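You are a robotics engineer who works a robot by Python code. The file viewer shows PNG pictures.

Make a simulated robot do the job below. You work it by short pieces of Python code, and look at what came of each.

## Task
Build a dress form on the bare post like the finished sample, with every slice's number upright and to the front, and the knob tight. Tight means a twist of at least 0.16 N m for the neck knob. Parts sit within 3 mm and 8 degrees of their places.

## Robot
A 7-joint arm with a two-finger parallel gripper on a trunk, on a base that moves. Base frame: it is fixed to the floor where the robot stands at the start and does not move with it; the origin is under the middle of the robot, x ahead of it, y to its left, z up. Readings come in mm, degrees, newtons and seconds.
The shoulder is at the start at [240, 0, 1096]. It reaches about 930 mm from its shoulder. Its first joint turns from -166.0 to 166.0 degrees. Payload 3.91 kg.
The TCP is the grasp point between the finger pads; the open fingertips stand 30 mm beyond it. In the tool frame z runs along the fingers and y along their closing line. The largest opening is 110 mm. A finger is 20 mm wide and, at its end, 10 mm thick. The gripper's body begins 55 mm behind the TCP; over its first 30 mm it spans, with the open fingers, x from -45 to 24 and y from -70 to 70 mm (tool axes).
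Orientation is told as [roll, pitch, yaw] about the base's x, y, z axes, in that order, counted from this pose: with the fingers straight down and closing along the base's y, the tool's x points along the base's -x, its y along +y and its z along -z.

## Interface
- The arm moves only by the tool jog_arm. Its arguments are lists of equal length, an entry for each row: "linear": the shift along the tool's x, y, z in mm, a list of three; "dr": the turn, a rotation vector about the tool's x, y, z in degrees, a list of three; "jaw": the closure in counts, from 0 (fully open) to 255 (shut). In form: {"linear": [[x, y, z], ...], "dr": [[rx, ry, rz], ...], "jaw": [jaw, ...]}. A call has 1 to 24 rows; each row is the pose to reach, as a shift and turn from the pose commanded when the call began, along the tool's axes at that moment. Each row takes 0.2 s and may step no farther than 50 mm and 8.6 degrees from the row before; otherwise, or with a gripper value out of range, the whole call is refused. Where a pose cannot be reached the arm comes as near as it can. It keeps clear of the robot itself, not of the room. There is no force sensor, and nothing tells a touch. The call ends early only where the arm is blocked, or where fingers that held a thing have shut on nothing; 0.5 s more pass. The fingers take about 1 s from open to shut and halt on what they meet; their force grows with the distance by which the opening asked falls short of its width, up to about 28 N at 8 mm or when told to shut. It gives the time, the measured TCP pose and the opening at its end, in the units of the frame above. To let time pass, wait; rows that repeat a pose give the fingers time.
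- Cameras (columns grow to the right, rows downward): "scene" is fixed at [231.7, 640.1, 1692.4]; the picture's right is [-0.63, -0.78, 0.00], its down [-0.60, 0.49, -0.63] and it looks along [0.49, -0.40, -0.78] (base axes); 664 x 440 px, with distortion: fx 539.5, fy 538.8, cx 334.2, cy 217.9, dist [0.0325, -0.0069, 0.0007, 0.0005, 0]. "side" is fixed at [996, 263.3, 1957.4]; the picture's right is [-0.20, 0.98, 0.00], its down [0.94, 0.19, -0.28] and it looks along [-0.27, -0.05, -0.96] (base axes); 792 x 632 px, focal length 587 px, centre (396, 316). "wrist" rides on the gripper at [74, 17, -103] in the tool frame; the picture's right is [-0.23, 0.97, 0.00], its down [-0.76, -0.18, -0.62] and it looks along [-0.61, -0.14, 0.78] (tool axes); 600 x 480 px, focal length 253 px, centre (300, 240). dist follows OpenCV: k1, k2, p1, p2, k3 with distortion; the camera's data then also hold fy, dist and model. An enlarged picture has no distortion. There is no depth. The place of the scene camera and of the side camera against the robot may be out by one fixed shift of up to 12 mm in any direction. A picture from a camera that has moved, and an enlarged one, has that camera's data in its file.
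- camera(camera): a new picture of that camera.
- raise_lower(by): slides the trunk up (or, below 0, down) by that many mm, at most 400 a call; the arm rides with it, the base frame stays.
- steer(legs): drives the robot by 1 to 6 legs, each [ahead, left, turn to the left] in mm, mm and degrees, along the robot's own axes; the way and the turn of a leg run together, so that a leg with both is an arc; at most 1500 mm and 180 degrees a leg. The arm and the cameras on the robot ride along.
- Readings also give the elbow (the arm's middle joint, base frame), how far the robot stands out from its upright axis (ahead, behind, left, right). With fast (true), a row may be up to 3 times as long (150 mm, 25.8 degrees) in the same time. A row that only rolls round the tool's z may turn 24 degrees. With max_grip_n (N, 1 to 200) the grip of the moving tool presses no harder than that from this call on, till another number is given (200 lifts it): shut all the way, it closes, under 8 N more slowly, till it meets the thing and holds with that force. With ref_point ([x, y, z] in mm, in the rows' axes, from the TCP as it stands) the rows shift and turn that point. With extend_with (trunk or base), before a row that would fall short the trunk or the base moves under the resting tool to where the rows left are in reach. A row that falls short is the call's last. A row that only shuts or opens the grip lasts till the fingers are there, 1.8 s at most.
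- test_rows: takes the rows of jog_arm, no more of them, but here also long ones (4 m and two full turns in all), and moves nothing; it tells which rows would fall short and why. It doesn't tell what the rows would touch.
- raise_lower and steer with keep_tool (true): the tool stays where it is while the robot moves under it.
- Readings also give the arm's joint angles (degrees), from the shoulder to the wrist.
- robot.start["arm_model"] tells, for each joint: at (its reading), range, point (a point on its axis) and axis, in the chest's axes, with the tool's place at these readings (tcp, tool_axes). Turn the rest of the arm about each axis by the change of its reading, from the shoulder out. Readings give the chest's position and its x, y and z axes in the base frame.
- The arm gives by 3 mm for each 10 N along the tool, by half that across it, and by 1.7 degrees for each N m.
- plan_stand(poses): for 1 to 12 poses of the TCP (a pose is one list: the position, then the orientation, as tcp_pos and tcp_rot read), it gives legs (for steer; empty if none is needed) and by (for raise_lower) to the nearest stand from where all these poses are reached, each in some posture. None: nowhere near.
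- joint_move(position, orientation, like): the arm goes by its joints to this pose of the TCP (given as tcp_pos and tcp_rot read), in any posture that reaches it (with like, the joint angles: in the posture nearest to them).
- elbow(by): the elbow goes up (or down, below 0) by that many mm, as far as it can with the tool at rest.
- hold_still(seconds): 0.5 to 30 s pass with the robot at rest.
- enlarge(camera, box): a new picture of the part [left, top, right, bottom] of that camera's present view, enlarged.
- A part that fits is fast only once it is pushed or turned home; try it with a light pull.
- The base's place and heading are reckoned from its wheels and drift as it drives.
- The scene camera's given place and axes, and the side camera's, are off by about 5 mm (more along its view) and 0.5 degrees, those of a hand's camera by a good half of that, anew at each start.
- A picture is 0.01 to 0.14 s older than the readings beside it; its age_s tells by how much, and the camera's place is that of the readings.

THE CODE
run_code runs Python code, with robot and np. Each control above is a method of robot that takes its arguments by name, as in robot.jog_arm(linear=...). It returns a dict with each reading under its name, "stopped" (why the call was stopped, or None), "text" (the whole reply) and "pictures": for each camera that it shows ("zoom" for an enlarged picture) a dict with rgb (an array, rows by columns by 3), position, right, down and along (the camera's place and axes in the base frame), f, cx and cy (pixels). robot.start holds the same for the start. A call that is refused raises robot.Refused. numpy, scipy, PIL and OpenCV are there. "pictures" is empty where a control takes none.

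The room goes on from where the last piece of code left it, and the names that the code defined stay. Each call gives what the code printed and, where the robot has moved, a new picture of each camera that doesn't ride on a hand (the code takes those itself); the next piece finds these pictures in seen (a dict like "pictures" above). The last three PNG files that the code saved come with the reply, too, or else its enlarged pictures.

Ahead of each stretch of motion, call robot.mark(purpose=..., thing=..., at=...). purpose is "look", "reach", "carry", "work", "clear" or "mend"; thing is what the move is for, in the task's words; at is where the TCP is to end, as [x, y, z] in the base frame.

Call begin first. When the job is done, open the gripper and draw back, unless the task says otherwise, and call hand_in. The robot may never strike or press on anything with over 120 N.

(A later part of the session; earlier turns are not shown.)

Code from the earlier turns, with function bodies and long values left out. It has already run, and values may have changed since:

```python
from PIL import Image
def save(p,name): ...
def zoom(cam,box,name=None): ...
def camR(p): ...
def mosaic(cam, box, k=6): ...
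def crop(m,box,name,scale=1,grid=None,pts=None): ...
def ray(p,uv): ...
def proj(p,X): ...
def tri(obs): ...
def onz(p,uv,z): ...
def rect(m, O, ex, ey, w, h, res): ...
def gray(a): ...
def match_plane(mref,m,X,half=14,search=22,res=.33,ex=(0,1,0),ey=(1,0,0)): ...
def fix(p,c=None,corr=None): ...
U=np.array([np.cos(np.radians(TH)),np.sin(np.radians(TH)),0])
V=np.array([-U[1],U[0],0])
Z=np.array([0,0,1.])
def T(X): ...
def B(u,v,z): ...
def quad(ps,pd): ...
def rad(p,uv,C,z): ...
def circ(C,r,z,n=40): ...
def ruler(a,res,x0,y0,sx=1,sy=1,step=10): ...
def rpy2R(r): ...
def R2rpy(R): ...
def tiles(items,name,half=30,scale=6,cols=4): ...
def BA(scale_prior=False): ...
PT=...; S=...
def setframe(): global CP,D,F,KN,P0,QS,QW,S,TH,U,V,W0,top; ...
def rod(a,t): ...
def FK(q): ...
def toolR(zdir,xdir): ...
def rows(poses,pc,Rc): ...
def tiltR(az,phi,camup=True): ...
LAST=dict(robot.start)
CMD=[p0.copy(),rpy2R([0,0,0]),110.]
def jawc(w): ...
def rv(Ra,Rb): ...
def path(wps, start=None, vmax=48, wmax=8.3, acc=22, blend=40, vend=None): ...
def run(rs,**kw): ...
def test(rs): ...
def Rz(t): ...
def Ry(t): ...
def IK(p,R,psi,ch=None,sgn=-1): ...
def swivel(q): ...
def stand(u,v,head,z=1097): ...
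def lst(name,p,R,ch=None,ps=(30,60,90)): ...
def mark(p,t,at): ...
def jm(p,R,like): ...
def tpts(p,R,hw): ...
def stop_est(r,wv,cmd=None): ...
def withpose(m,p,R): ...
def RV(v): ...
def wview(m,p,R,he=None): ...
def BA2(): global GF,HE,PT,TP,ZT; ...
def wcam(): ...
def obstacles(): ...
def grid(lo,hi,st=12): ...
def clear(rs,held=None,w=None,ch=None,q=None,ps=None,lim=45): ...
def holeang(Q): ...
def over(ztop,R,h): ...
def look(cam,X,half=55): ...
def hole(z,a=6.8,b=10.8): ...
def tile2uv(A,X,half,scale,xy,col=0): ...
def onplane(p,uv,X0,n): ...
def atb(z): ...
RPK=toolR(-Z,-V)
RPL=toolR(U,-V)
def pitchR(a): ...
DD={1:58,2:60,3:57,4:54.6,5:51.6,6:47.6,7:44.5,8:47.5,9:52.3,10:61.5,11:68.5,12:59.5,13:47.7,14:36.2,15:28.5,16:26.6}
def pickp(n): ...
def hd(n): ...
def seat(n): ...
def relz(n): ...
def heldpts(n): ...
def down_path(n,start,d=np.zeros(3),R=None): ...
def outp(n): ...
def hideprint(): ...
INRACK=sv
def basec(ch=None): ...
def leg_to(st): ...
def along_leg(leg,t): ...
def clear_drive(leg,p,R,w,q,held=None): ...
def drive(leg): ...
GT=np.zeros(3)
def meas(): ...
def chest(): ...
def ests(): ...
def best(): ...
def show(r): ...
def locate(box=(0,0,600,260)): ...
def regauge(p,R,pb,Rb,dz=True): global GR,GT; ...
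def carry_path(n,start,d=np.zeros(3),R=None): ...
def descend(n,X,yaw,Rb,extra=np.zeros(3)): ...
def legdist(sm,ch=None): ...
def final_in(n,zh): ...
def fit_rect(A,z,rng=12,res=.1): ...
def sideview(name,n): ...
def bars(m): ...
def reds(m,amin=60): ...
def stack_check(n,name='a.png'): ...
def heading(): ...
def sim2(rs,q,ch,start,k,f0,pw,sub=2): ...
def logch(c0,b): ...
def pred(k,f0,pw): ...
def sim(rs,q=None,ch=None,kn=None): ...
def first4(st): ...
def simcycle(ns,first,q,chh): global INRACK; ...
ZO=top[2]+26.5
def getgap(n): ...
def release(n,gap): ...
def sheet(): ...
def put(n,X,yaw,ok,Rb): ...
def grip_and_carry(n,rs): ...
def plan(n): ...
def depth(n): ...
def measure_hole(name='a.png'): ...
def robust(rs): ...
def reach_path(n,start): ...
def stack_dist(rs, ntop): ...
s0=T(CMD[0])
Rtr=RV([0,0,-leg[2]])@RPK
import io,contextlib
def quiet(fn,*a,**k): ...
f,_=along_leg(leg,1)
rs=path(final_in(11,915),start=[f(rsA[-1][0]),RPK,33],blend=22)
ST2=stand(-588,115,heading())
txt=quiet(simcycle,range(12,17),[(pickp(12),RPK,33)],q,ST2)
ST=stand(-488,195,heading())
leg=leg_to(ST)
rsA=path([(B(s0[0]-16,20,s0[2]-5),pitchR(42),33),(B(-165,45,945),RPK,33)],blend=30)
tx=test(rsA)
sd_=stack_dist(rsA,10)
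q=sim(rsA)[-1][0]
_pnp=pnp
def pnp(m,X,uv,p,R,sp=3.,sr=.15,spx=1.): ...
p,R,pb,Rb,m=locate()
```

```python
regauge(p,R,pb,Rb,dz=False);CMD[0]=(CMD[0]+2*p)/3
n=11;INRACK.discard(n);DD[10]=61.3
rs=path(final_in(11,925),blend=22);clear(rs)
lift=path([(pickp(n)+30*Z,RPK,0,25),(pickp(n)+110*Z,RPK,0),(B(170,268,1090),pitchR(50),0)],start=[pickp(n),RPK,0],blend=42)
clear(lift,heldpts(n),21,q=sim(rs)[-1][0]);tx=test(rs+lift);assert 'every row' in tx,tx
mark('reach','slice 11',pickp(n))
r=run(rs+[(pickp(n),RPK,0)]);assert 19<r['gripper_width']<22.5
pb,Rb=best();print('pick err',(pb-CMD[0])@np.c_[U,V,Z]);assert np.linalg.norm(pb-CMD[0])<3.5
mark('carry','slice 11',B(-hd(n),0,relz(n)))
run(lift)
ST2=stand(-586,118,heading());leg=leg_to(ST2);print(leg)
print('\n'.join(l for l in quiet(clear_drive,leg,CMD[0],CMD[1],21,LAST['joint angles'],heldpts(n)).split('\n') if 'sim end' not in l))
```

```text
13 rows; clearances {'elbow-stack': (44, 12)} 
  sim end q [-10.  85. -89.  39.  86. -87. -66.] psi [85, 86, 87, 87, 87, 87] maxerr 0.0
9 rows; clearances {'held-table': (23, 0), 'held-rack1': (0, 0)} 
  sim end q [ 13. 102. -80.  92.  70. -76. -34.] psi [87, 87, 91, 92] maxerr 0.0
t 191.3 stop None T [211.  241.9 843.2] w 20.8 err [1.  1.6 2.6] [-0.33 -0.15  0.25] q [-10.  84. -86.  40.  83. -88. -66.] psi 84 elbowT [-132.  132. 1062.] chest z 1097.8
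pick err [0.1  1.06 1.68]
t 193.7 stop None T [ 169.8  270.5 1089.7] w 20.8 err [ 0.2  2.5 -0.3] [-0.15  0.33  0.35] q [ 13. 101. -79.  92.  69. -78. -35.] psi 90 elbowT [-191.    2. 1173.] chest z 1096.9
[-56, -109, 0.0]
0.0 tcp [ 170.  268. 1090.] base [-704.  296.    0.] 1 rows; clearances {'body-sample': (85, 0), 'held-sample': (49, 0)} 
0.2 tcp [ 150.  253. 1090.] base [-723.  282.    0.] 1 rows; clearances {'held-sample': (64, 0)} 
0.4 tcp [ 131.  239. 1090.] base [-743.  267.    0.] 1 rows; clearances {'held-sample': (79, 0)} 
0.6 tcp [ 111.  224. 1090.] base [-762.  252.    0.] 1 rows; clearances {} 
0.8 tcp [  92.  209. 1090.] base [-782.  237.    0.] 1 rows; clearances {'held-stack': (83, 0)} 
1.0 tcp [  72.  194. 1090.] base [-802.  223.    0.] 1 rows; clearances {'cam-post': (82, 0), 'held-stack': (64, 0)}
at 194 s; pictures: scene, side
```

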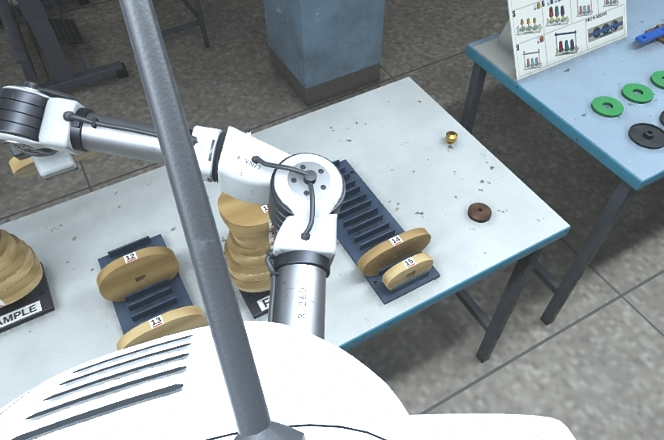

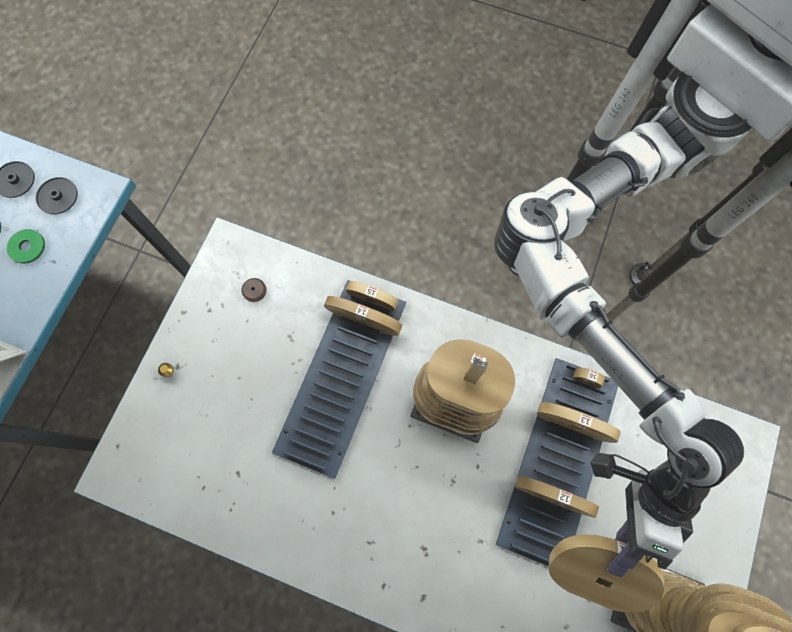

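```python
ims=[wcam()['rgb']]
r=drive(leg)
ims.append(wcam()['rgb'])
Image.fromarray(np.hstack(ims)).save('b.png')
pb,Rb=best();w=wview(wcam(),pb,Rb);print(proj(w,B(220,489,1140)))
pO=B(-hd(n),0,ZO)
rs=path([(B(-hd(n)+25,125,ZO+30),pitchR(3),0),(pO+15*Z+18*V,RPL,0),(pO,RPL,0)],blend=42)
clear(rs,heldpts(n),21);print(test(rs+down_path(n,list(rs[-1]))+[(outp(n),RPL,0)]))
```

```text
t 195.3 stop None T [  72.5  197.9 1089.7] w 20.8 err [ 1.2  2.6 -0.6] [-0.21 -0.2   0.34] q [ 13. 101. -79.  92.  68. -77. -34.] psi 90 elbowT [-286.  -73. 1173.] chest z 1097.6
[50.1, 721.2, -36.2] shoulder [-585.76  118.77 1097.56]
[249.16 379.6 ]
10 rows; clearances {'held-post': (16, 9), 'fing-post': (28, 9)} 
  sim end q [ 61.  87. -76. 134.  18. -49. -16.] psi [90, 91, 87, 82, 82] maxerr 0.0
every row is in reach
at 195 s; pictures: scene, side, b.png
```

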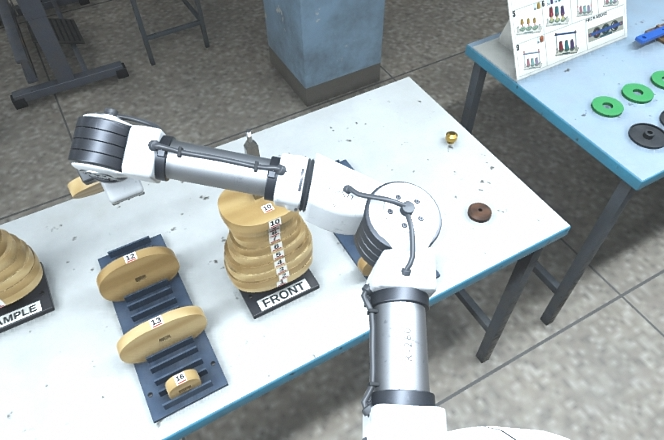

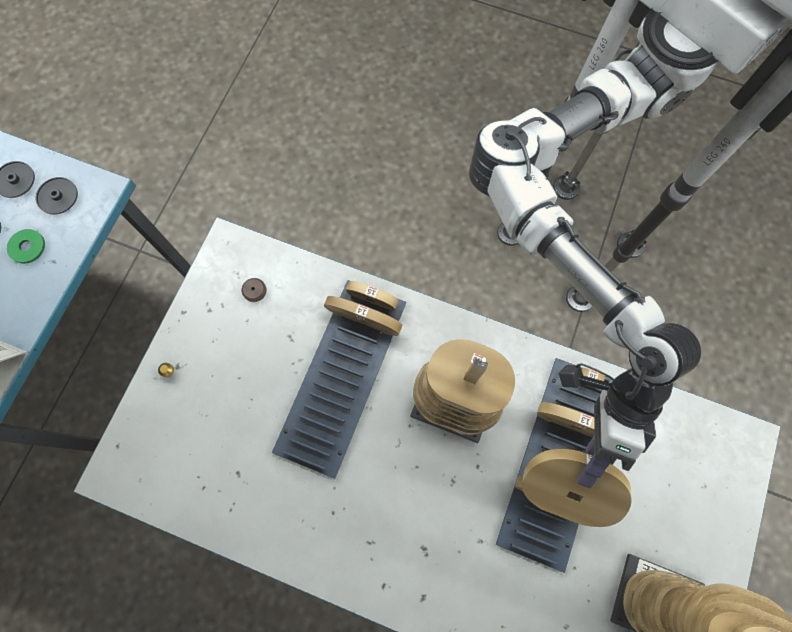

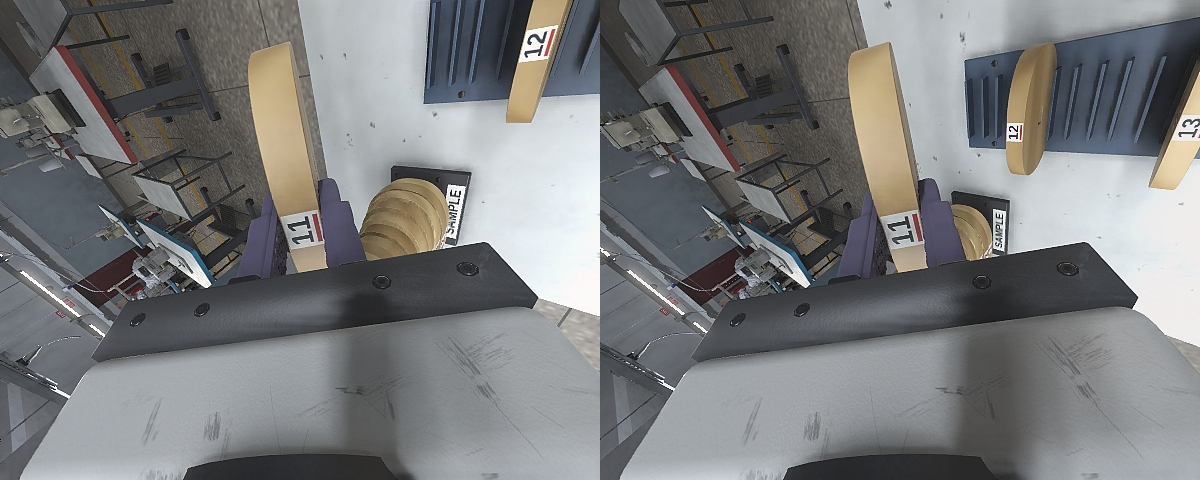

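```python
pb,Rb=best();CMD[0]=CMD[0]+(pb-CMD[0])*.8;CMD[1]=RV([-.15,-.05,.2])@CMD[1]
rs=path([(B(-hd(n)+25,125,ZO+30),pitchR(3),0),(pO+15*Z+18*V,RPL,0),(pO,RPL,0)],blend=42)
run(rs);res=measure_hole('/tmp/a.bmp');put(11,*res);rs=plan(12);robust(rs);print(stack_dist(rs[:12],11))
```

```text
t 198.3 stop None T [ -63.5    2.4 1165.4] w 20.5 err [0.4 2.4 1. ] [-0.12 -0.08 -0.15] q [ 60.  87. -76. 134.  17. -50. -16.] psi 81 elbowT [-526. -235. 1086.] chest z 1097.1
(67, 107) (67, 107) hole [   2.16    4.09 1172.96] e [0.01 0.01] scores 15.3 13.1 yaw 0.25 -0.25 dz -0.8 side only [   2.37    4.04 1173.74] tilt [-0.15 -0.08 -0.07] OK
10 rows; clearances {'fing-post': (30, 9), 'fing-stack': (6, 9)} 
  sim end q [ 65.  68. -95. 134.  -6. -43. -18.] psi [81, 79, 74, 71, 71] maxerr 0.0
t 200.8 stop None T [ -64.9   -2.7 1023.4] w 20.5 err [0.9 0.7 0.4] [-0.2  -0.13  0.35] q [ 65.  68. -95. 134.  -6. -43. -18.] psi 71 elbowT [-560. -216.  961.] chest z 1097.6
at bottom [0.78 0.55 0.04] [-0.13  0.02  0.31]
gap 21.9 [972.8357296772808, 1015.7209217022305]
t 202.8 stop None T [-104.9   -3.6 1017.6] w 24.8 err [ 1.7 -0.4  0.6] [-0.27  0.08 -0.15] q [ 72.  67. -98. 140.  -7. -43. -18.] psi 71 elbowT [-602. -213.  953.] chest z 1097.6
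slice, label v, dz: [(4, -1.5, 0.1), (5, -2.7, 0.8), (6, -2.6, 0.4), (7, -2.6, 0.4), (8, -2.6, 0.2), (9, -1.7, -0.0), (10, -2.0, 0.0)]
NEXT 12
18 rows; clearances {'fing-stack': (10, 5), 'cam-stack': (41, 11), 'fore-stack': (43, 17)} 
  sim end q [-19.  86. -94.  34.  91. -85. -63.] psi [73, 88, 95, 95, 93, 93, 93] maxerr 0.0
every row is in reach
0 [73, 84, 91, 95, 96, 94, 93, 93, 93] j6 -89 j4 143 err 0.0 leg 176
0.04 [73, 84, 91, 95, 96, 94, 93, 93, 93] j6 -89 j4 143 err 0.0 leg 176
0.12 [73, 84, 91, 95, 96, 94, 93, 93, 93] j6 -89 j4 143 err 0.0 leg 176
[10, 13, 17, 19, 24, 29, 40, 64, 86, 109, 121, 130]
at 203 s; pictures: scene, side, a.png
```

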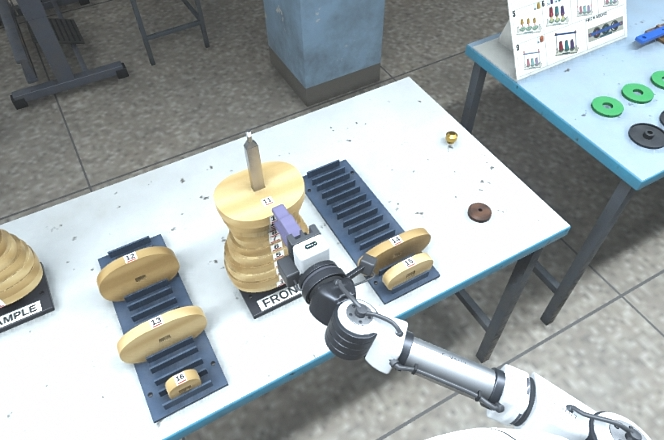

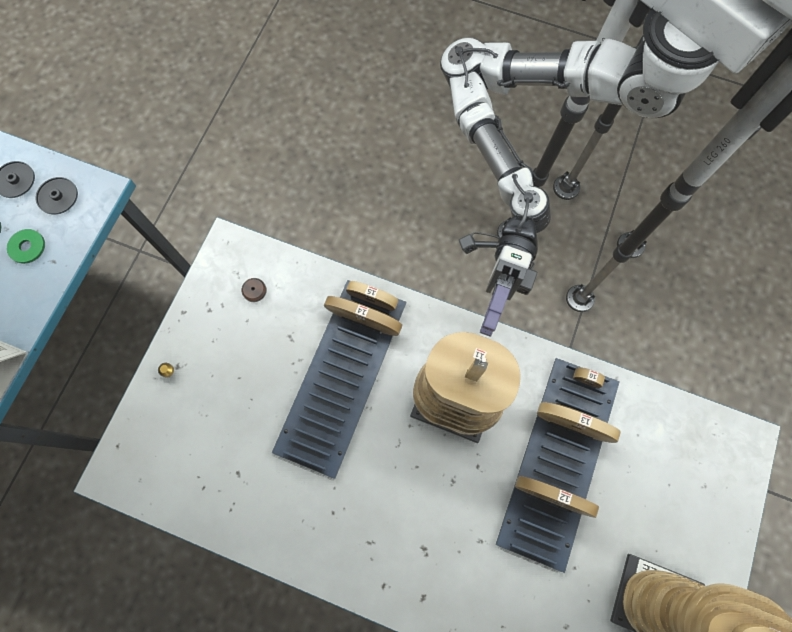

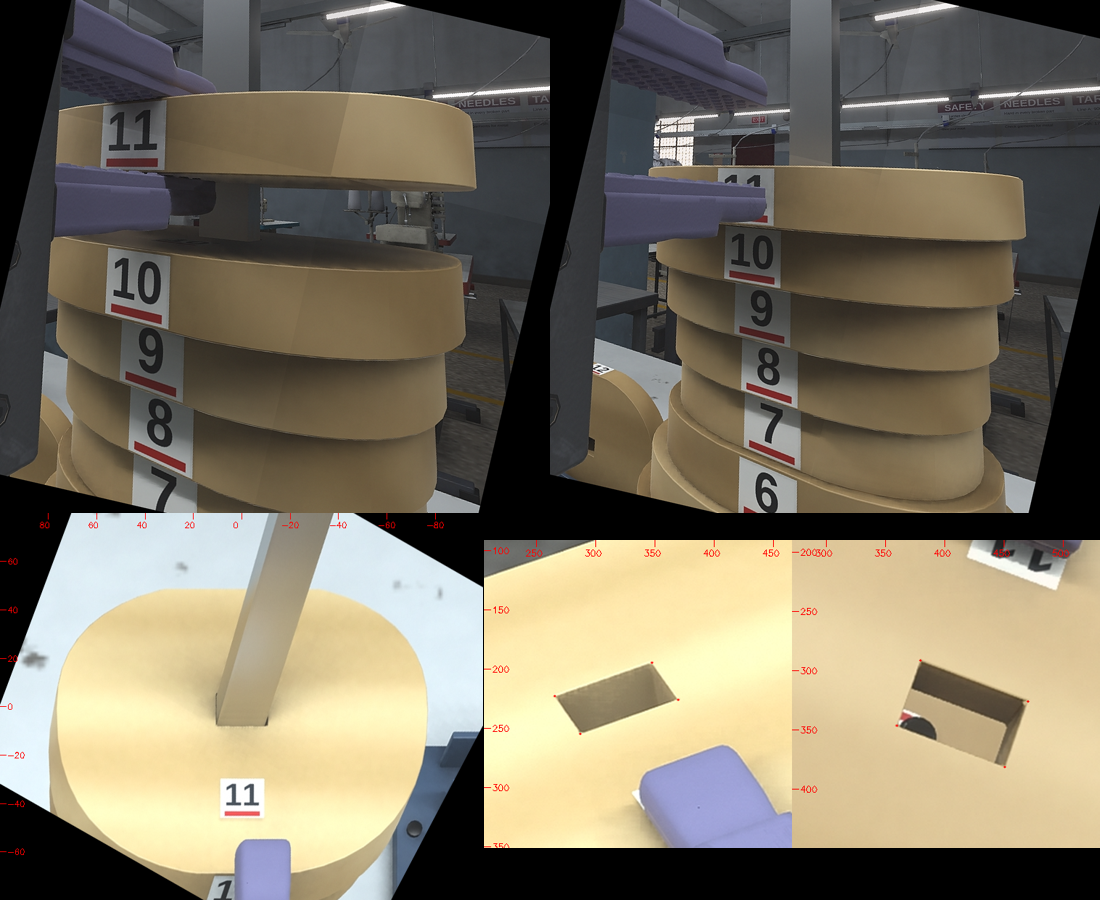

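```python
GT=GT+2.5*V;CMD[0]=CMD[0]+2.5*V+.6*U
DD[11]=68
rs=reach_path(12,list(CMD))
res=grip_and_carry(12,rs);put(12,*res);rs=plan(13);robust(rs);print(stack_dist(rs[:12],12))
```

```text
t 207.7 stop None T [109.  242.  833.9] w 20.8 err [-0.8  2.1  1.2] [-0.21 -0.06 -0.05] q [-18.  86. -92.  36.  89. -85. -62.] psi 90 elbowT [-224.  103. 1068.] chest z 1097.0
pick err [-0.54  0.47  0.71]
18 rows; clearances {'held-table': (22, 0), 'held-rack1': (0, 0), 'fing-post': (19, 17), 'held-post': (16, 17)} 
  sim end q [ 61.  93. -79. 133.  15. -47.  -7.] psi [90, 91, 95, 100, 99, 92, 89] maxerr 0.0
t 211.7 stop None T [ -55.    -1.1 1166.1] w 20.8 err [-0.6 -1.   1.7] [-0.02 -0.1  -0.05] q [ 61.  92. -79. 133.  16. -47.  -9.] psi 87 elbowT [-528. -240. 1119.] chest z 1097.2
(67, 107) (67, 107) hole [  -0.31    0.2  1175.13] e [0.11 0.11] scores 13.6 11.4 yaw 0.0 0.25 dz 0.7 side only [  -0.45    0.35 1174.47] tilt [ 0.08  0.05 -0.05] OK
9 rows; clearances {'fing-post': (18, 0), 'fing-stack': (4, 8)} 
  sim end q [ 62.  76. -94. 133.  -6. -45. -10.] psi [87, 84, 80, 78] maxerr 0.0
t 214.0 stop None T [ -55.8    1.4 1041.5] w 20.8 err [-1.4  1.6 -0.2] [ 0.03 -0.07  0.05] q [ 62.  76. -93. 133.  -6. -45. -10.] psi 78 elbowT [-538. -228. 1005.] chest z 1093.5
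at bottom [-0.9   0.35  0.  ] [-0.02 -0.11  0.05]
gap 19.1 [993.8660117114922, 1033.968847781653]
t 216.4 stop None T [-106.     0.9 1038.3] w 24.6 err [-1.1  1.1  1.2] [ 0.03 -0.07  0.05] q [ 70.  75. -97. 141.  -8. -45. -10.] psi 78 elbowT [-588. -226. 1004.] chest z 1098.4
slice, label v, dz: [(5, 1.0, 1.7), (6, 1.1, 1.2), (7, 1.1, 1.1), (8, 1.1, 0.9), (9, 1.9, 0.6), (10, 1.7, 0.6), (11, 1.4, 0.3), (12, -3.8, 0.1)]
NEXT 13
17 rows; clearances {'fing-stack': (10, 0), 'cam-stack': (36, 10), 'fore-stack': (34, 16), 'fing-rack1': (39, 16)} 
  sim end q [   5.   93. -104.   89.   94.  -77.  -33.] psi [81, 97, 106, 105, 102, 102, 102] maxerr 0.0
every row is in reach
0 [81, 92, 101, 106, 107, 105, 104, 103, 103] j6 -80 j4 143 err 0.0 leg 179
0.04 [81, 92, 101, 106, 106, 104, 102, 102, 102] j6 -80 j4 143 err 0.0 leg 179
0.12 [81, 92, 101, 106, 105, 103, 101, 101, 101] j6 -81 j4 143 err 0.0 leg 179
[9, 12, 18, 23, 27, 32, 41, 62, 83, 100, 121, 134]
at 216 s; pictures: scene, side, a.png
```

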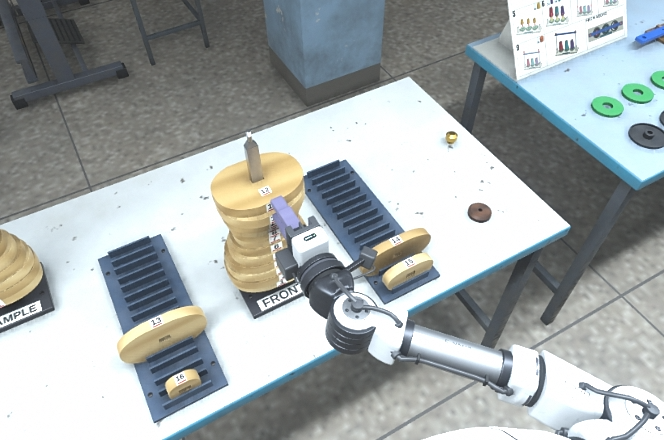

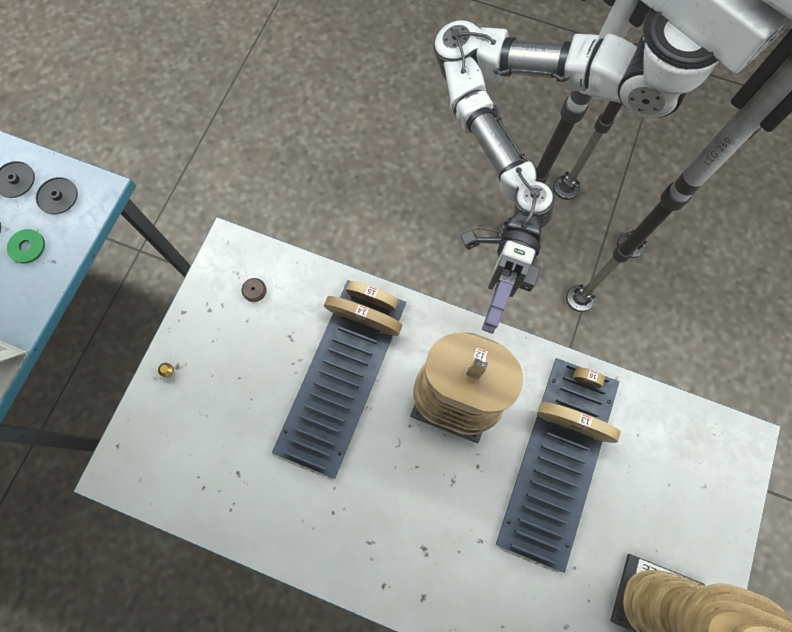

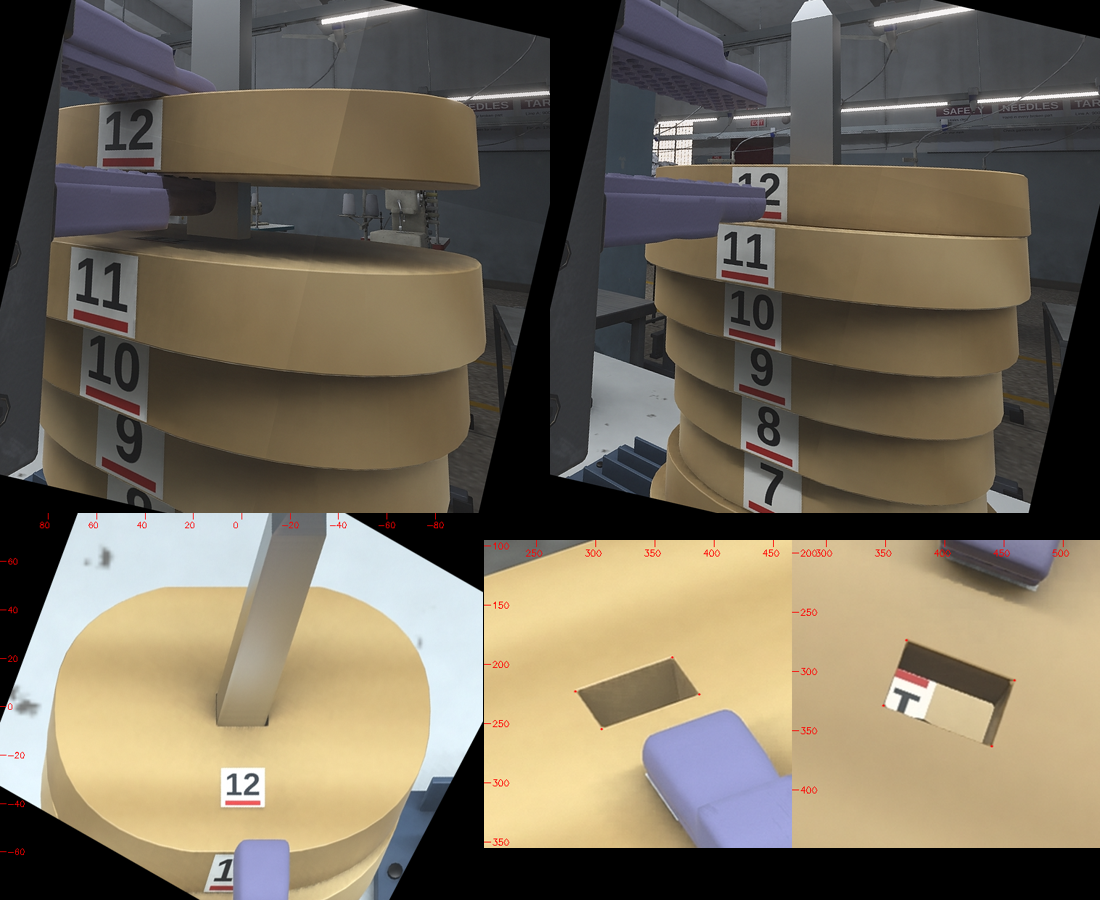

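```python
clear(carry_path(13,[pickp(13),RPK,0]),heldpts(13),21,q=sim(rs)[-1][0])
res=grip_and_carry(13,rs);put(13,*res);rs=plan(14);robust(rs);print(stack_dist(rs[:12],13))
```

```text
18 rows; clearances {'fore-stack': (39, 0), 'held-table': (22, 0), 'held-rack1': (0, 0), 'cam-stack': (45, 2), 'held-post': (16, 17), 'fing-post': (13, 17)} 
  sim end q [ 60.  95. -81. 131.  13. -46.  -5.] psi [102, 103, 107, 107, 102, 94, 91] maxerr 0.0
t 220.8 stop None T [-41.5 239.7 824.1] w 20.5 err [-1.8 -0.1  0.2] [-0.15 -0.28  0.15] q [   6.   92. -102.   90.   92.  -78.  -32.] psi 100 elbowT [-261.  -38. 1103.] chest z 1095.9
pick err [-1.04  0.1  -0.08]
18 rows; clearances {'held-table': (22, 0), 'held-rack1': (0, 0), 'fing-post': (13, 17), 'held-post': (16, 17)} 
  sim end q [ 60.  95. -80. 132.  14. -46.  -6.] psi [100, 101, 105, 106, 101, 93, 91] maxerr 0.0
t 224.9 stop None T [ -48.     3.  1165.8] w 20.5 err [0.5 3.  1.4] [-0.13 -0.18  0.25] q [ 60.  92. -79. 132.  15. -47. -10.] psi 87 elbowT [-520. -236. 1111.] chest z 1097.9
(67, 107) (67, 107) hole [  -2.09    2.02 1174.11] e [0.03 0.03] scores 10.9 11.8 yaw 0.75 0.25 dz -0.1 side only [  -2.06    2.04 1174.18] tilt [-0.08 -0.14  0.21] OK
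8 rows; clearances {'fing-post': (10, 7), 'fing-stack': (5, 7)} 
  sim end q [ 61.  78. -91. 132.  -2. -46. -10.] psi [87, 84, 80, 80] maxerr 0.0
t 227.0 stop None T [ -46.    -0.4 1063.7] w 20.5 err [ 0.   0.8 -0.1] [ 0.02 -0.3  -0.05] q [ 60.  78. -91. 132.  -2. -46. -10.] psi 80 elbowT [-527. -230. 1024.] chest z 1095.4
at bottom [-0.18  0.87 -0.5 ] [ 0.04 -0.14 -0.03]
gap 19.8 [1014.6439729786273, 1055.571765850654]
t 229.0 stop None T [ -93.6   -0.4 1058.8] w 24.8 err [-0.1  0.8  0.3] [-0.08 -0.28 -0.05] q [ 68.  78. -93. 140.  -3. -46. -10.] psi 80 elbowT [-573. -230. 1019.] chest z 1097.4
slice, label v, dz: [(6, 0.8, 1.4), (7, 0.7, 1.3), (8, 0.8, 1.0), (9, 1.7, 0.7), (10, 1.4, 0.8), (11, 1.2, 0.4), (12, 1.3, 0.2)]
NEXT 14
17 rows; clearances {'fing-stack': (0, 0), 'fing-s15': (13, 16), 'fing-rack-1': (29, 16)} 
  sim end q [  44.   98. -113.   74.  105.  -70.  -90.] psi [83, 108, 118, 112, 114, 114, 114] maxerr 6.3
every row is in reach
0 [83, 98, 121, 120, 117, 117, 119, 119, 119] j6 -71 j4 140 err 9.1 leg 175
0.04 [83, 98, 121, 119, 114, 114, 115, 115, 115] j6 -73 j4 140 err 7.2 leg 175
0.12 [83, 98, 119, 115, 109, 109, 111, 111, 111] j6 -76 j4 140 err 3.8 leg 175
[7, 11, 16, 23, 26, 30, 40, 62, 83, 100, 114, 124]
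at 229 s; pictures: scene, side, a.png
```

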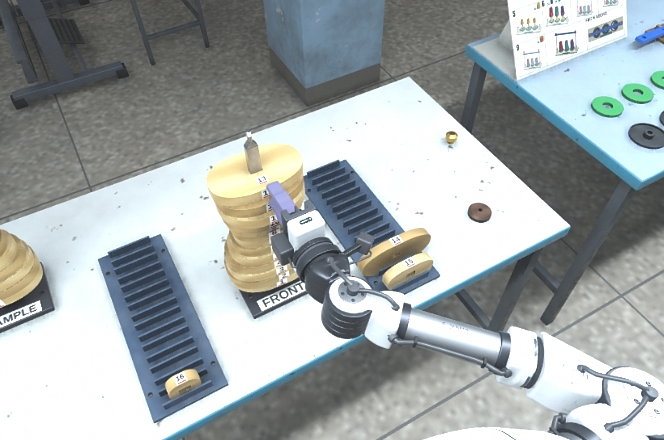

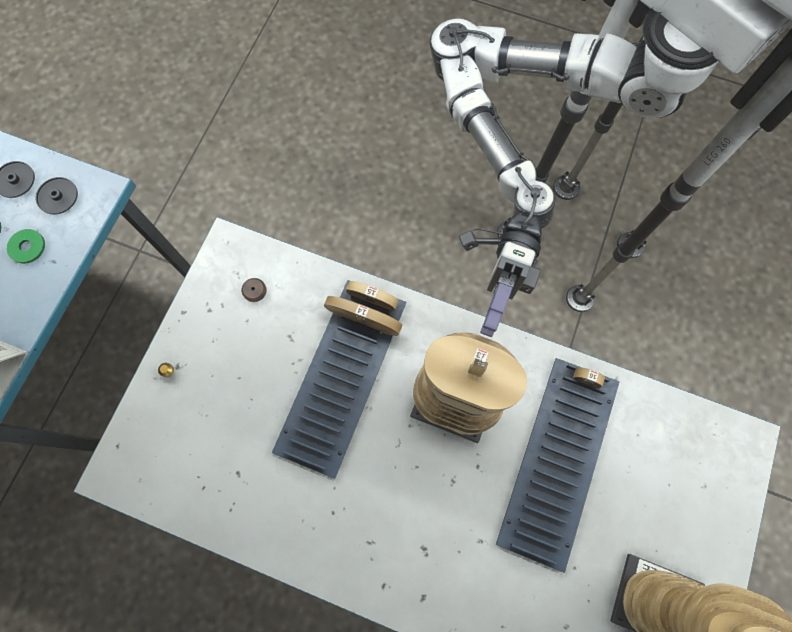

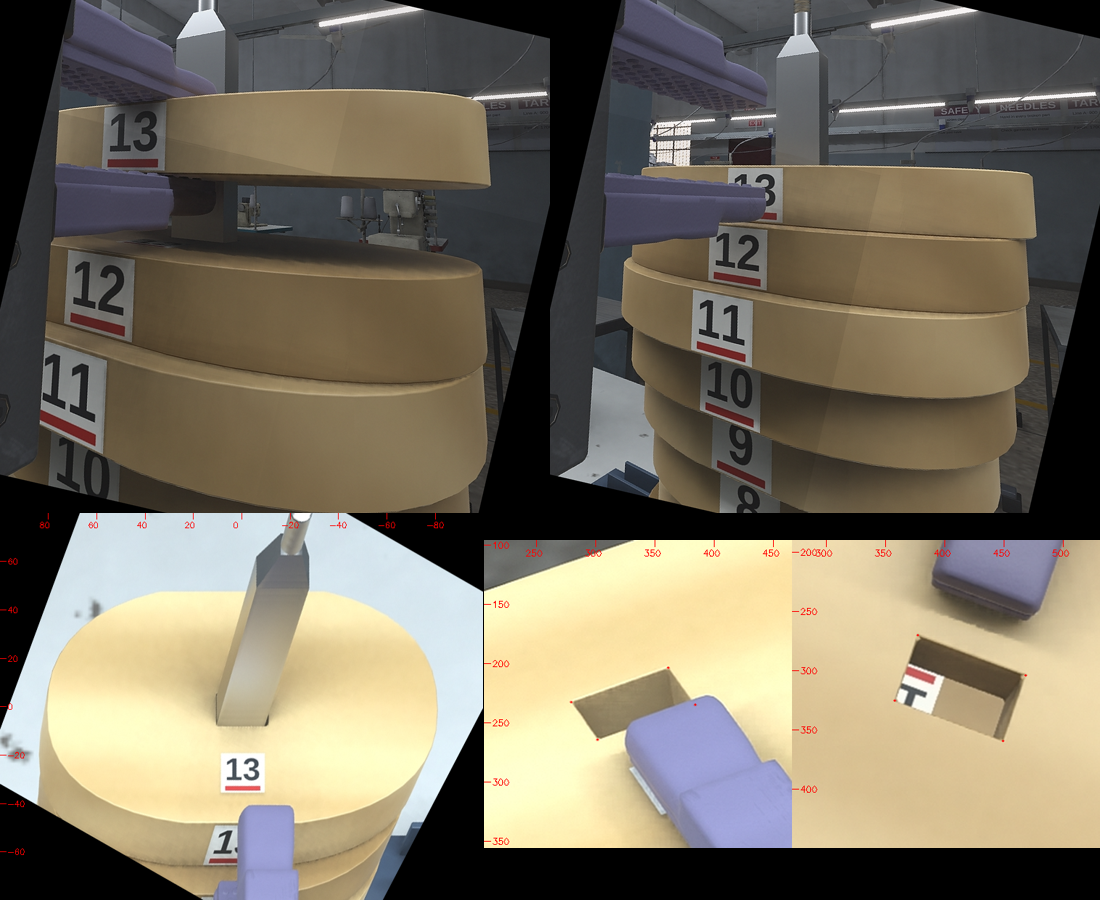

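```python
GT=GT+.5*U-.3*V
def reach_path(n,start):
    t=T(pickp(n));sg=np.sign(t[1]);s0=T(start[0]);zs=t[2]+depth(n)+28
    return path([(B(-122,sg*45,s0[2]-45),pitchR(32),33),(B(min(t[0],-112),sg*185,915),pitchR(76),33)]+final_in(n,zs+10),start=start,blend=24)
rs=plan(14);robust(rs);print(stack_dist(rs[:12],13),[round(x[0][1]) for x in sim(rs)])
rs2=carry_path(14,[pickp(14),RPK,0]);clear(rs2,heldpts(14),21,q=sim(rs)[-1][0])
```

```text
NEXT 14
16 rows; clearances {'fing-stack': (1, 0), 'body-stack': (34, 7), 'fing-s15': (13, 15), 'fing-rack-1': (29, 15)} 
  sim end q [  43.  101. -118.   74.  109.  -67.  -91.] psi [82, 104, 127, 119, 119, 119, 119] maxerr 5.6
every row is in reach
0 [82, 96, 113, 127, 124, 123, 123, 123] j6 -68 j4 140 err 10.8 leg 174
0.04 [82, 96, 113, 127, 122, 120, 120, 120] j6 -70 j4 140 err 7.2 leg 174
0.12 [82, 96, 113, 126, 118, 115, 115, 115] j6 -72 j4 140 err 0.0 leg 174
[9, 10, 18, 20, 19, 28, 49, 67, 76, 94, 113, 128] [81, 87, 95, 104, 113, 121, 124, 121, 117, 113, 109, 106, 104, 103, 102, 101]
18 rows; clearances {'fing-s15': (22, 0), 'held-table': (22, 0), 'held-s15': (29, 0), 'held-rack-1': (0, 0), 'held-stack': (40, 8), 'held-post': (16, 17), 'fing-post': (10, 17)} 
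  sim end q [ 57.  83. -75. 131.  19. -50. -22.] psi [119, 117, 111, 105, 100, 79, 77] maxerr 0.0
at 229 s; pictures: scene, side
```

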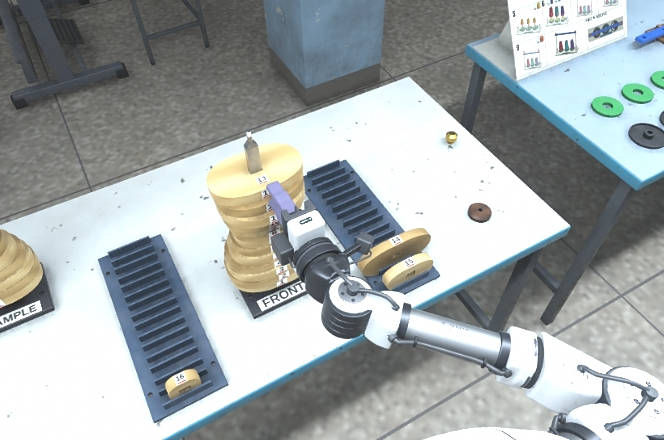

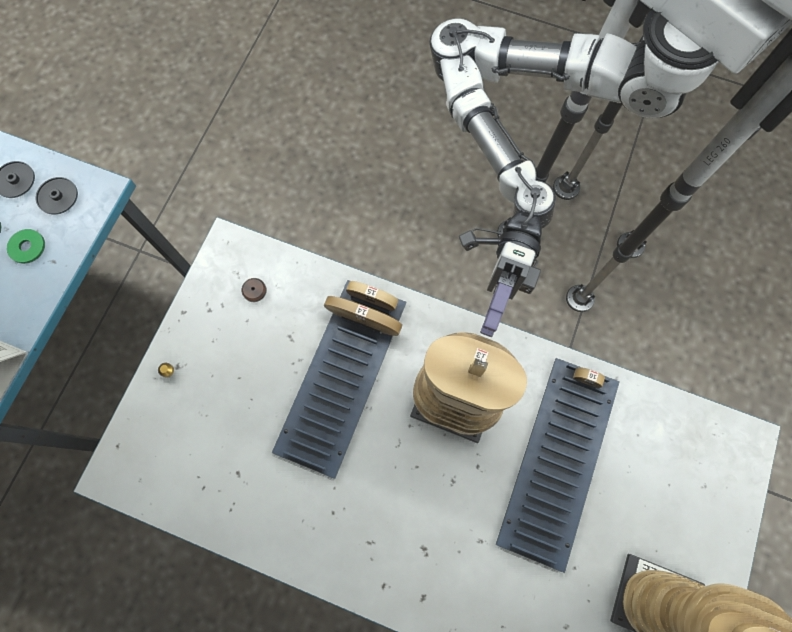

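```python
def reach_path(n,start):
    t=T(pickp(n));sg=np.sign(t[1]);s0=T(start[0]);zs=t[2]+depth(n)+28
    return path([(B(-128,sg*12,s0[2]-40),pitchR(50),33),(B(min(t[0],-132),sg*160,925),pitchR(84),33)]+final_in(n,zs+10),start=start,blend=24)
rs=plan(14);robust(rs);print(stack_dist(rs[:14],13),[round(x[0][1]) for x in sim(rs)])
```

```text
NEXT 14
18 rows; clearances {'fing-stack': (0, 0), 'body-stack': (27, 9), 'fing-s15': (13, 17), 'fing-rack-1': (29, 17)} 
  sim end q [  45.   96. -111.   74.  102.  -72.  -90.] psi [82, 101, 117, 112, 111, 111, 111] maxerr 0.0
every row is in reach
0 [82, 94, 108, 120, 119, 118, 117, 116, 116] j6 -72 j4 141 err 0.0 leg 181
0.04 [82, 94, 108, 118, 115, 113, 112, 112, 112] j6 -75 j4 141 err 0.0 leg 181
0.12 [82, 94, 108, 114, 109, 108, 108, 108, 108] j6 -77 j4 141 err 0.0 leg 181
[8, 13, 16, 20, 19, 20, 20, 25, 45, 51, 68, 92, 113, 129] [81, 87, 95, 102, 110, 116, 119, 118, 115, 112, 110, 107, 104, 101, 99, 98, 97, 96]
at 229 s; pictures: scene, side
```

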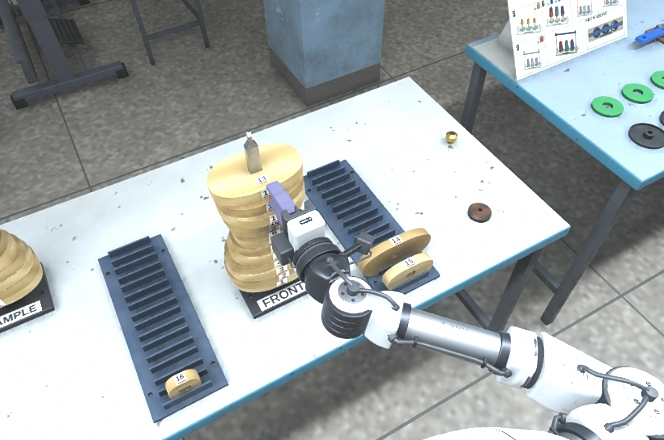

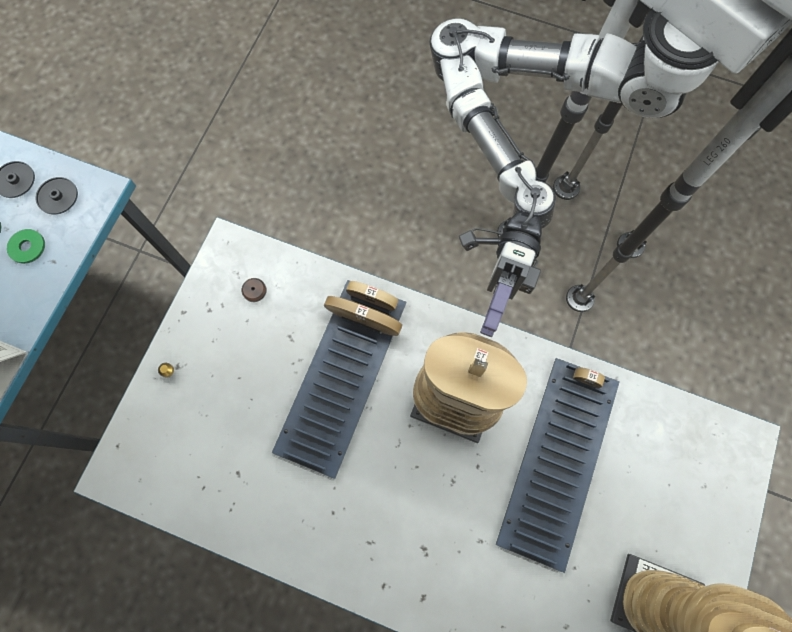

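```python
def reach_path(n,start):
    t=T(pickp(n));sg=np.sign(t[1]);s0=T(start[0]);zs=t[2]+depth(n)+28
    return path([(B(-134,sg*12,s0[2]-38),pitchR(50),33),(B(min(t[0],-136),sg*160,925),pitchR(84),33)]+final_in(n,zs+10),start=start,blend=24)
rs=reach_path(14,list(CMD));assert 'every row' in test(rs)
res=grip_and_carry(14,rs);put(14,*res);rs=plan(15);robust(rs);print(stack_dist(rs[:14],14))
```

```text
t 233.7 stop None T [ -89.4 -239.6  815.5] w 20.6 err [0.5 0.3 1.7] [-0.08  0.12  0.15] q [  45.   94. -107.   74.   98.  -74.  -89.] psi 106 elbowT [-436. -209. 1111.] chest z 1099.2
pick err [0.87 0.27 0.8 ]
18 rows; clearances {'fing-s15': (22, 0), 'held-table': (22, 0), 'held-rack-1': (0, 0), 'fing-post': (10, 17), 'held-post': (16, 17)} 
  sim end q [ 56.  77. -72. 131.  20. -52. -28.] psi [106, 105, 99, 93, 89, 73, 71] maxerr 0.0
t 237.7 stop None T [ -44.4    1.9 1164.1] w 20.6 err [ 0.1  1.9 -0.3] [-0.02 -0.1   0.05] q [ 55.  77. -72. 131.  20. -52. -29.] psi 70 elbowT [-494. -222. 1023.] chest z 1097.3
(67, 107) (67, 107) hole [  -0.33    1.87 1174.28] e [0.04 0.04] scores 8.5 12.4 yaw -0.5 0.25 dz 0.5 side only [  -0.46    1.95 1173.77] tilt [-0.01 -0.05  0.04] OK
7 rows; clearances {'fing-post': (8, 6), 'fing-stack': (5, 6)} 
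  sim end q [ 59.  67. -81. 132.   9. -48. -30.] psi [70, 67, 65, 65] maxerr 0.0
t 239.4 stop None T [ -43.6    0.5 1085.2] w 20.5 err [0.5 1.5 0.6] [-0.02 -0.13  0.25] q [ 58.  67. -82. 132.   8. -47. -30.] psi 65 elbowT [-516. -207.  961.] chest z 1098.0
at bottom [0.12 1.01 0.29] [-0.02 -0.09  0.23]
gap 21.2 [1034.1357984898696, 1077.20437798721]
t 241.4 stop None T [ -83.2   -1.8 1080.9] w 24.9 err [ 0.2 -0.8  2.3] [-0.12 -0.11  0.15] q [ 65.  65. -84. 138.   9. -48. -30.] psi 65 elbowT [-556. -208.  956.] chest z 1098.1
slice, label v, dz: [(7, 3.9, 1.6), (8, 0.3, 1.2), (9, 1.2, 0.9), (10, 0.9, 1.1), (11, 0.6, 0.5), (12, 0.7, 0.1), (13, 0.6, 0.2)]
NEXT 15
17 rows; clearances {'fing-stack': (0, 0), 'body-stack': (33, 9), 'fing-rack-1': (18, 16)} 
  sim end q [  55.   88. -101.   85.   89.  -79.  -86.] psi [67, 82, 90, 93, 96, 96, 96] maxerr 0.0
every row is in reach
0 [67, 77, 85, 90, 92, 95, 96, 96, 96] j6 -83 j4 140 err 0.0 leg 185
0.04 [67, 77, 85, 90, 92, 95, 96, 96, 96] j6 -83 j4 140 err 0.0 leg 185
0.12 [67, 77, 85, 90, 92, 95, 96, 96, 96] j6 -83 j4 140 err 0.0 leg 185
[11, 14, 21, 29, 30, 31, 32, 34, 57, 62, 85, 116, 146, 158]
at 241 s; pictures: scene, side, a.png
```

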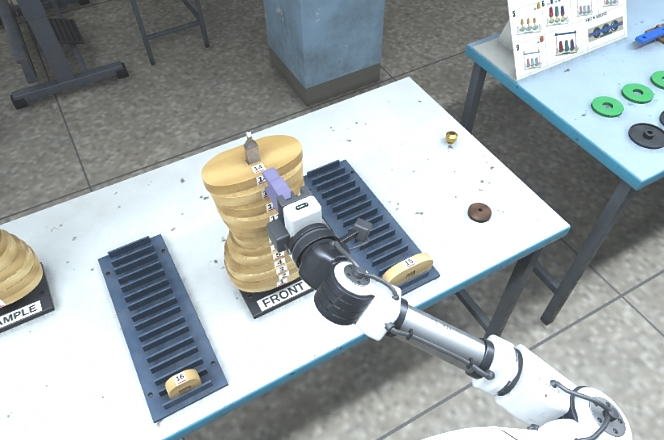

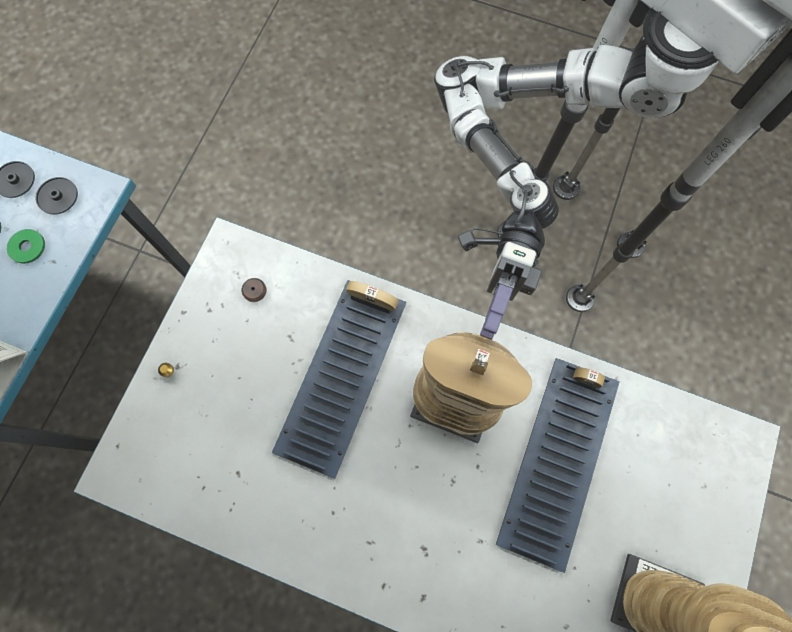

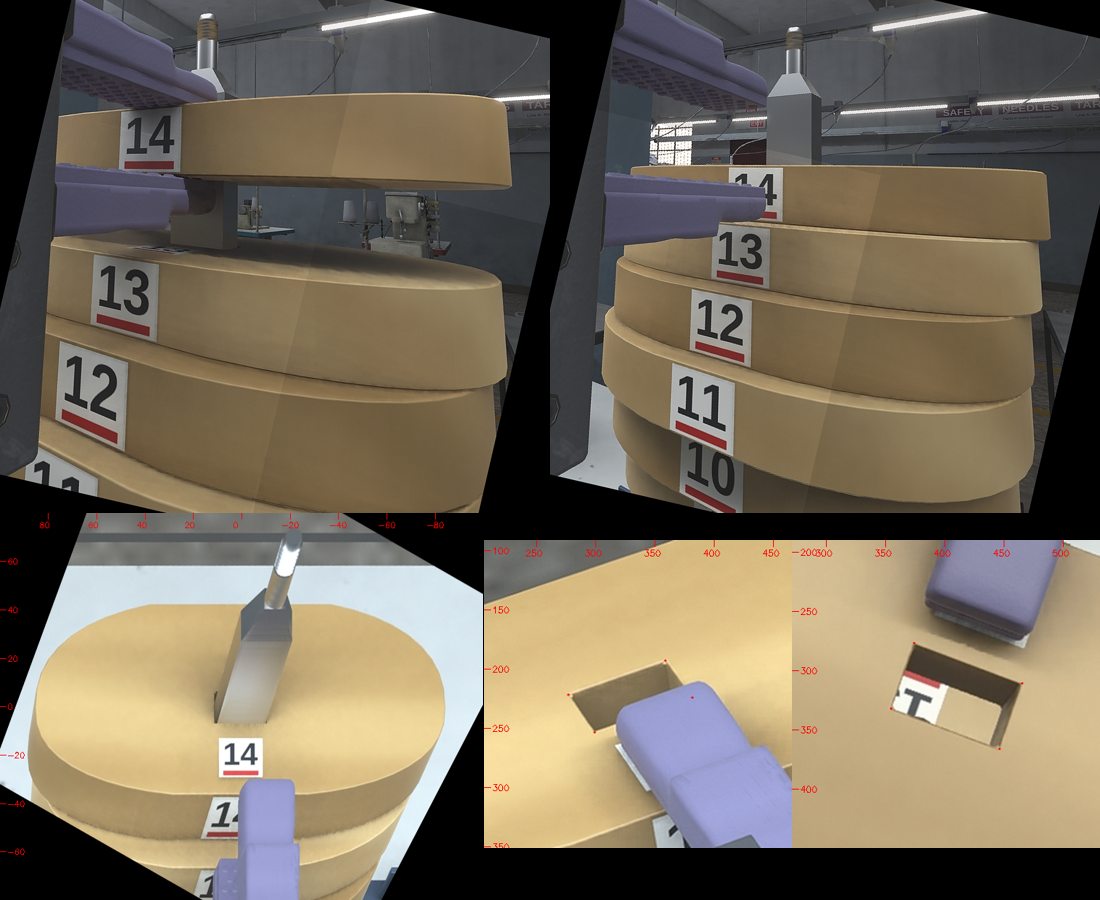

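```python
res=grip_and_carry(15,rs);Image.open('/tmp/a.bmp').save('a.png')
```

```text
t 245.9 stop None T [-138.1 -240.1  802.7] w 20.3 err [ 1.6 -0.5  0.4] [-0.21 -0.07  0.35] q [  55.   88. -100.   85.   88.  -79.  -86.] psi 96 elbowT [-491. -229. 1076.] chest z 1095.2
pick err [ 1.21 -0.23 -0.39]
18 rows; clearances {'held-table': (23, 0), 'held-rack-1': (0, 0), 'fing-post': (8, 17), 'held-post': (16, 17)} 
  sim end q [ 52.  71. -68. 130.  22. -54. -37.] psi [96, 94, 87, 80, 74, 64, 63] maxerr 0.0
t 249.9 stop None T [ -40.8    0.1 1163.7] w 20.3 err [ 0.2  0.  -0.7] [-0.21 -0.06 -0.15] q [ 52.  69. -67. 131.  22. -55. -38.] psi 61 elbowT [-482. -206.  982.] chest z 1098.4
(67, 107) (67, 107) hole [  -2.65    0.46 1173.1 ] e [0.02 0.02] scores 6.3 9.7 yaw -0.75 0.25 dz -0.0 side only [  -2.65    0.44 1173.1 ] tilt [-0.13 -0.05 -0.13] OK
at 250 s; pictures: scene, side, a.png
```

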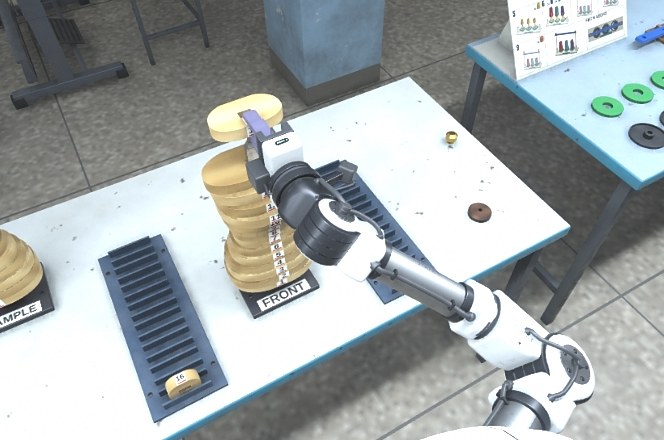

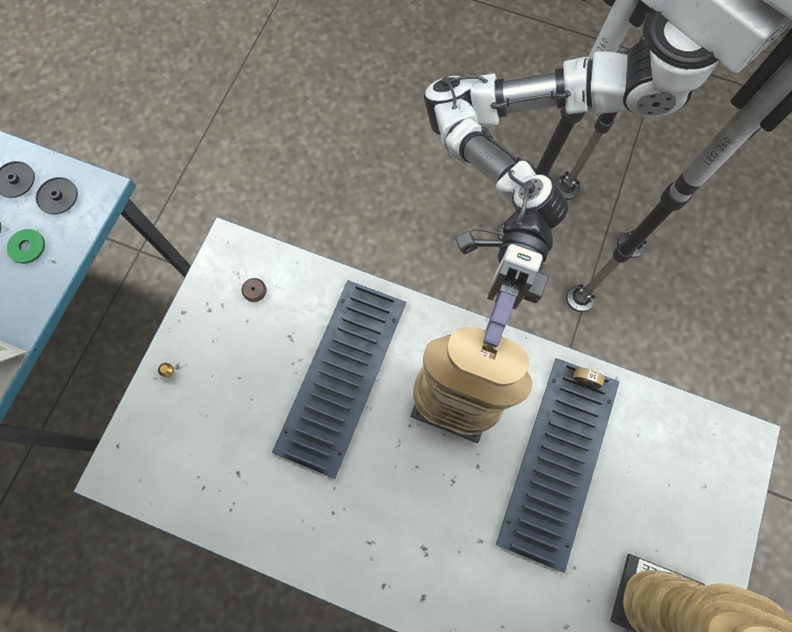

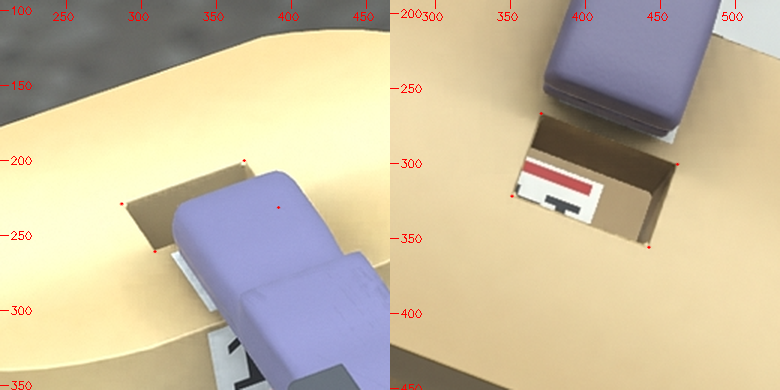

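```python
_relz=relz
def relz(n): return seat(n)+10.5+18.2
put(15,*res)
X=PT['r16']-2.9*U;A1=look('scene',X)
im1=ruler(rect(A1,X+50*V+8*Z,-V,-Z,100,70,.16),.16,50,8,-1,-1,10)
A2=look('side',X);im2=ruler(rect(A2,PT['r16']+50*V+45*U-26.6*Z,-V,-U,100,70,.16),.16,50,45,-1,-1,10)
Image.fromarray(np.hstack([im1,im2])).save('b.png')
print(T(PT['r16']),[T(onplane(S,np.array([800,1620])+np.array(uv)/2,B(0,285,0),V)) for uv in((373,903),(361,884),(311,737),(300,720))])
```

```text
6 rows; clearances {'fing-post': (2, 1), 'body-stack': (27, 3), 'fing-stack': (5, 5)} 
  sim end q [ 55.  62. -74. 131.  14. -51. -39.] psi [61, 59, 58] maxerr 0.0
t 251.5 stop None T [ -39.1    0.7 1105.6] w 20.3 err [-0.6  1.   0.1] [-0.29 -0.09  0.05] q [ 55.  62. -75. 131.  14. -50. -39.] psi 59 elbowT [-502. -192.  935.] chest z 1096.7
at bottom [-0.33  0.31 -0.52] [-0.21 -0.05  0.08]
gap 19.5 [1056.5736484378199, 1097.2433540097522]
t 253.4 stop None T [ -71.3   -0.5 1100.4] w 25.3 err [-0.8 -0.2 -0.1] [-0.29 -0.09  0.05] q [ 60.  61. -76. 137.  15. -51. -40.] psi 58 elbowT [-526. -194.  926.] chest z 1096.7
slice, label v, dz: [(9, 0.7, 1.2), (10, 0.4, 1.5), (11, 0.2, 0.8), (12, 0.4, 0.3), (13, 0.2, 0.4), (14, 0.4, 0.6)]
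[-147.33  240.07  781.06] [array([-151.89,  285.  ,  737.59]), array([-151.31,  285.  ,  743.86]), array([-124.06,  285.  ,  739.8 ]), array([-123.8,  285. ,  745.8])]
at 253 s; pictures: scene, side, a.png, b.png
```

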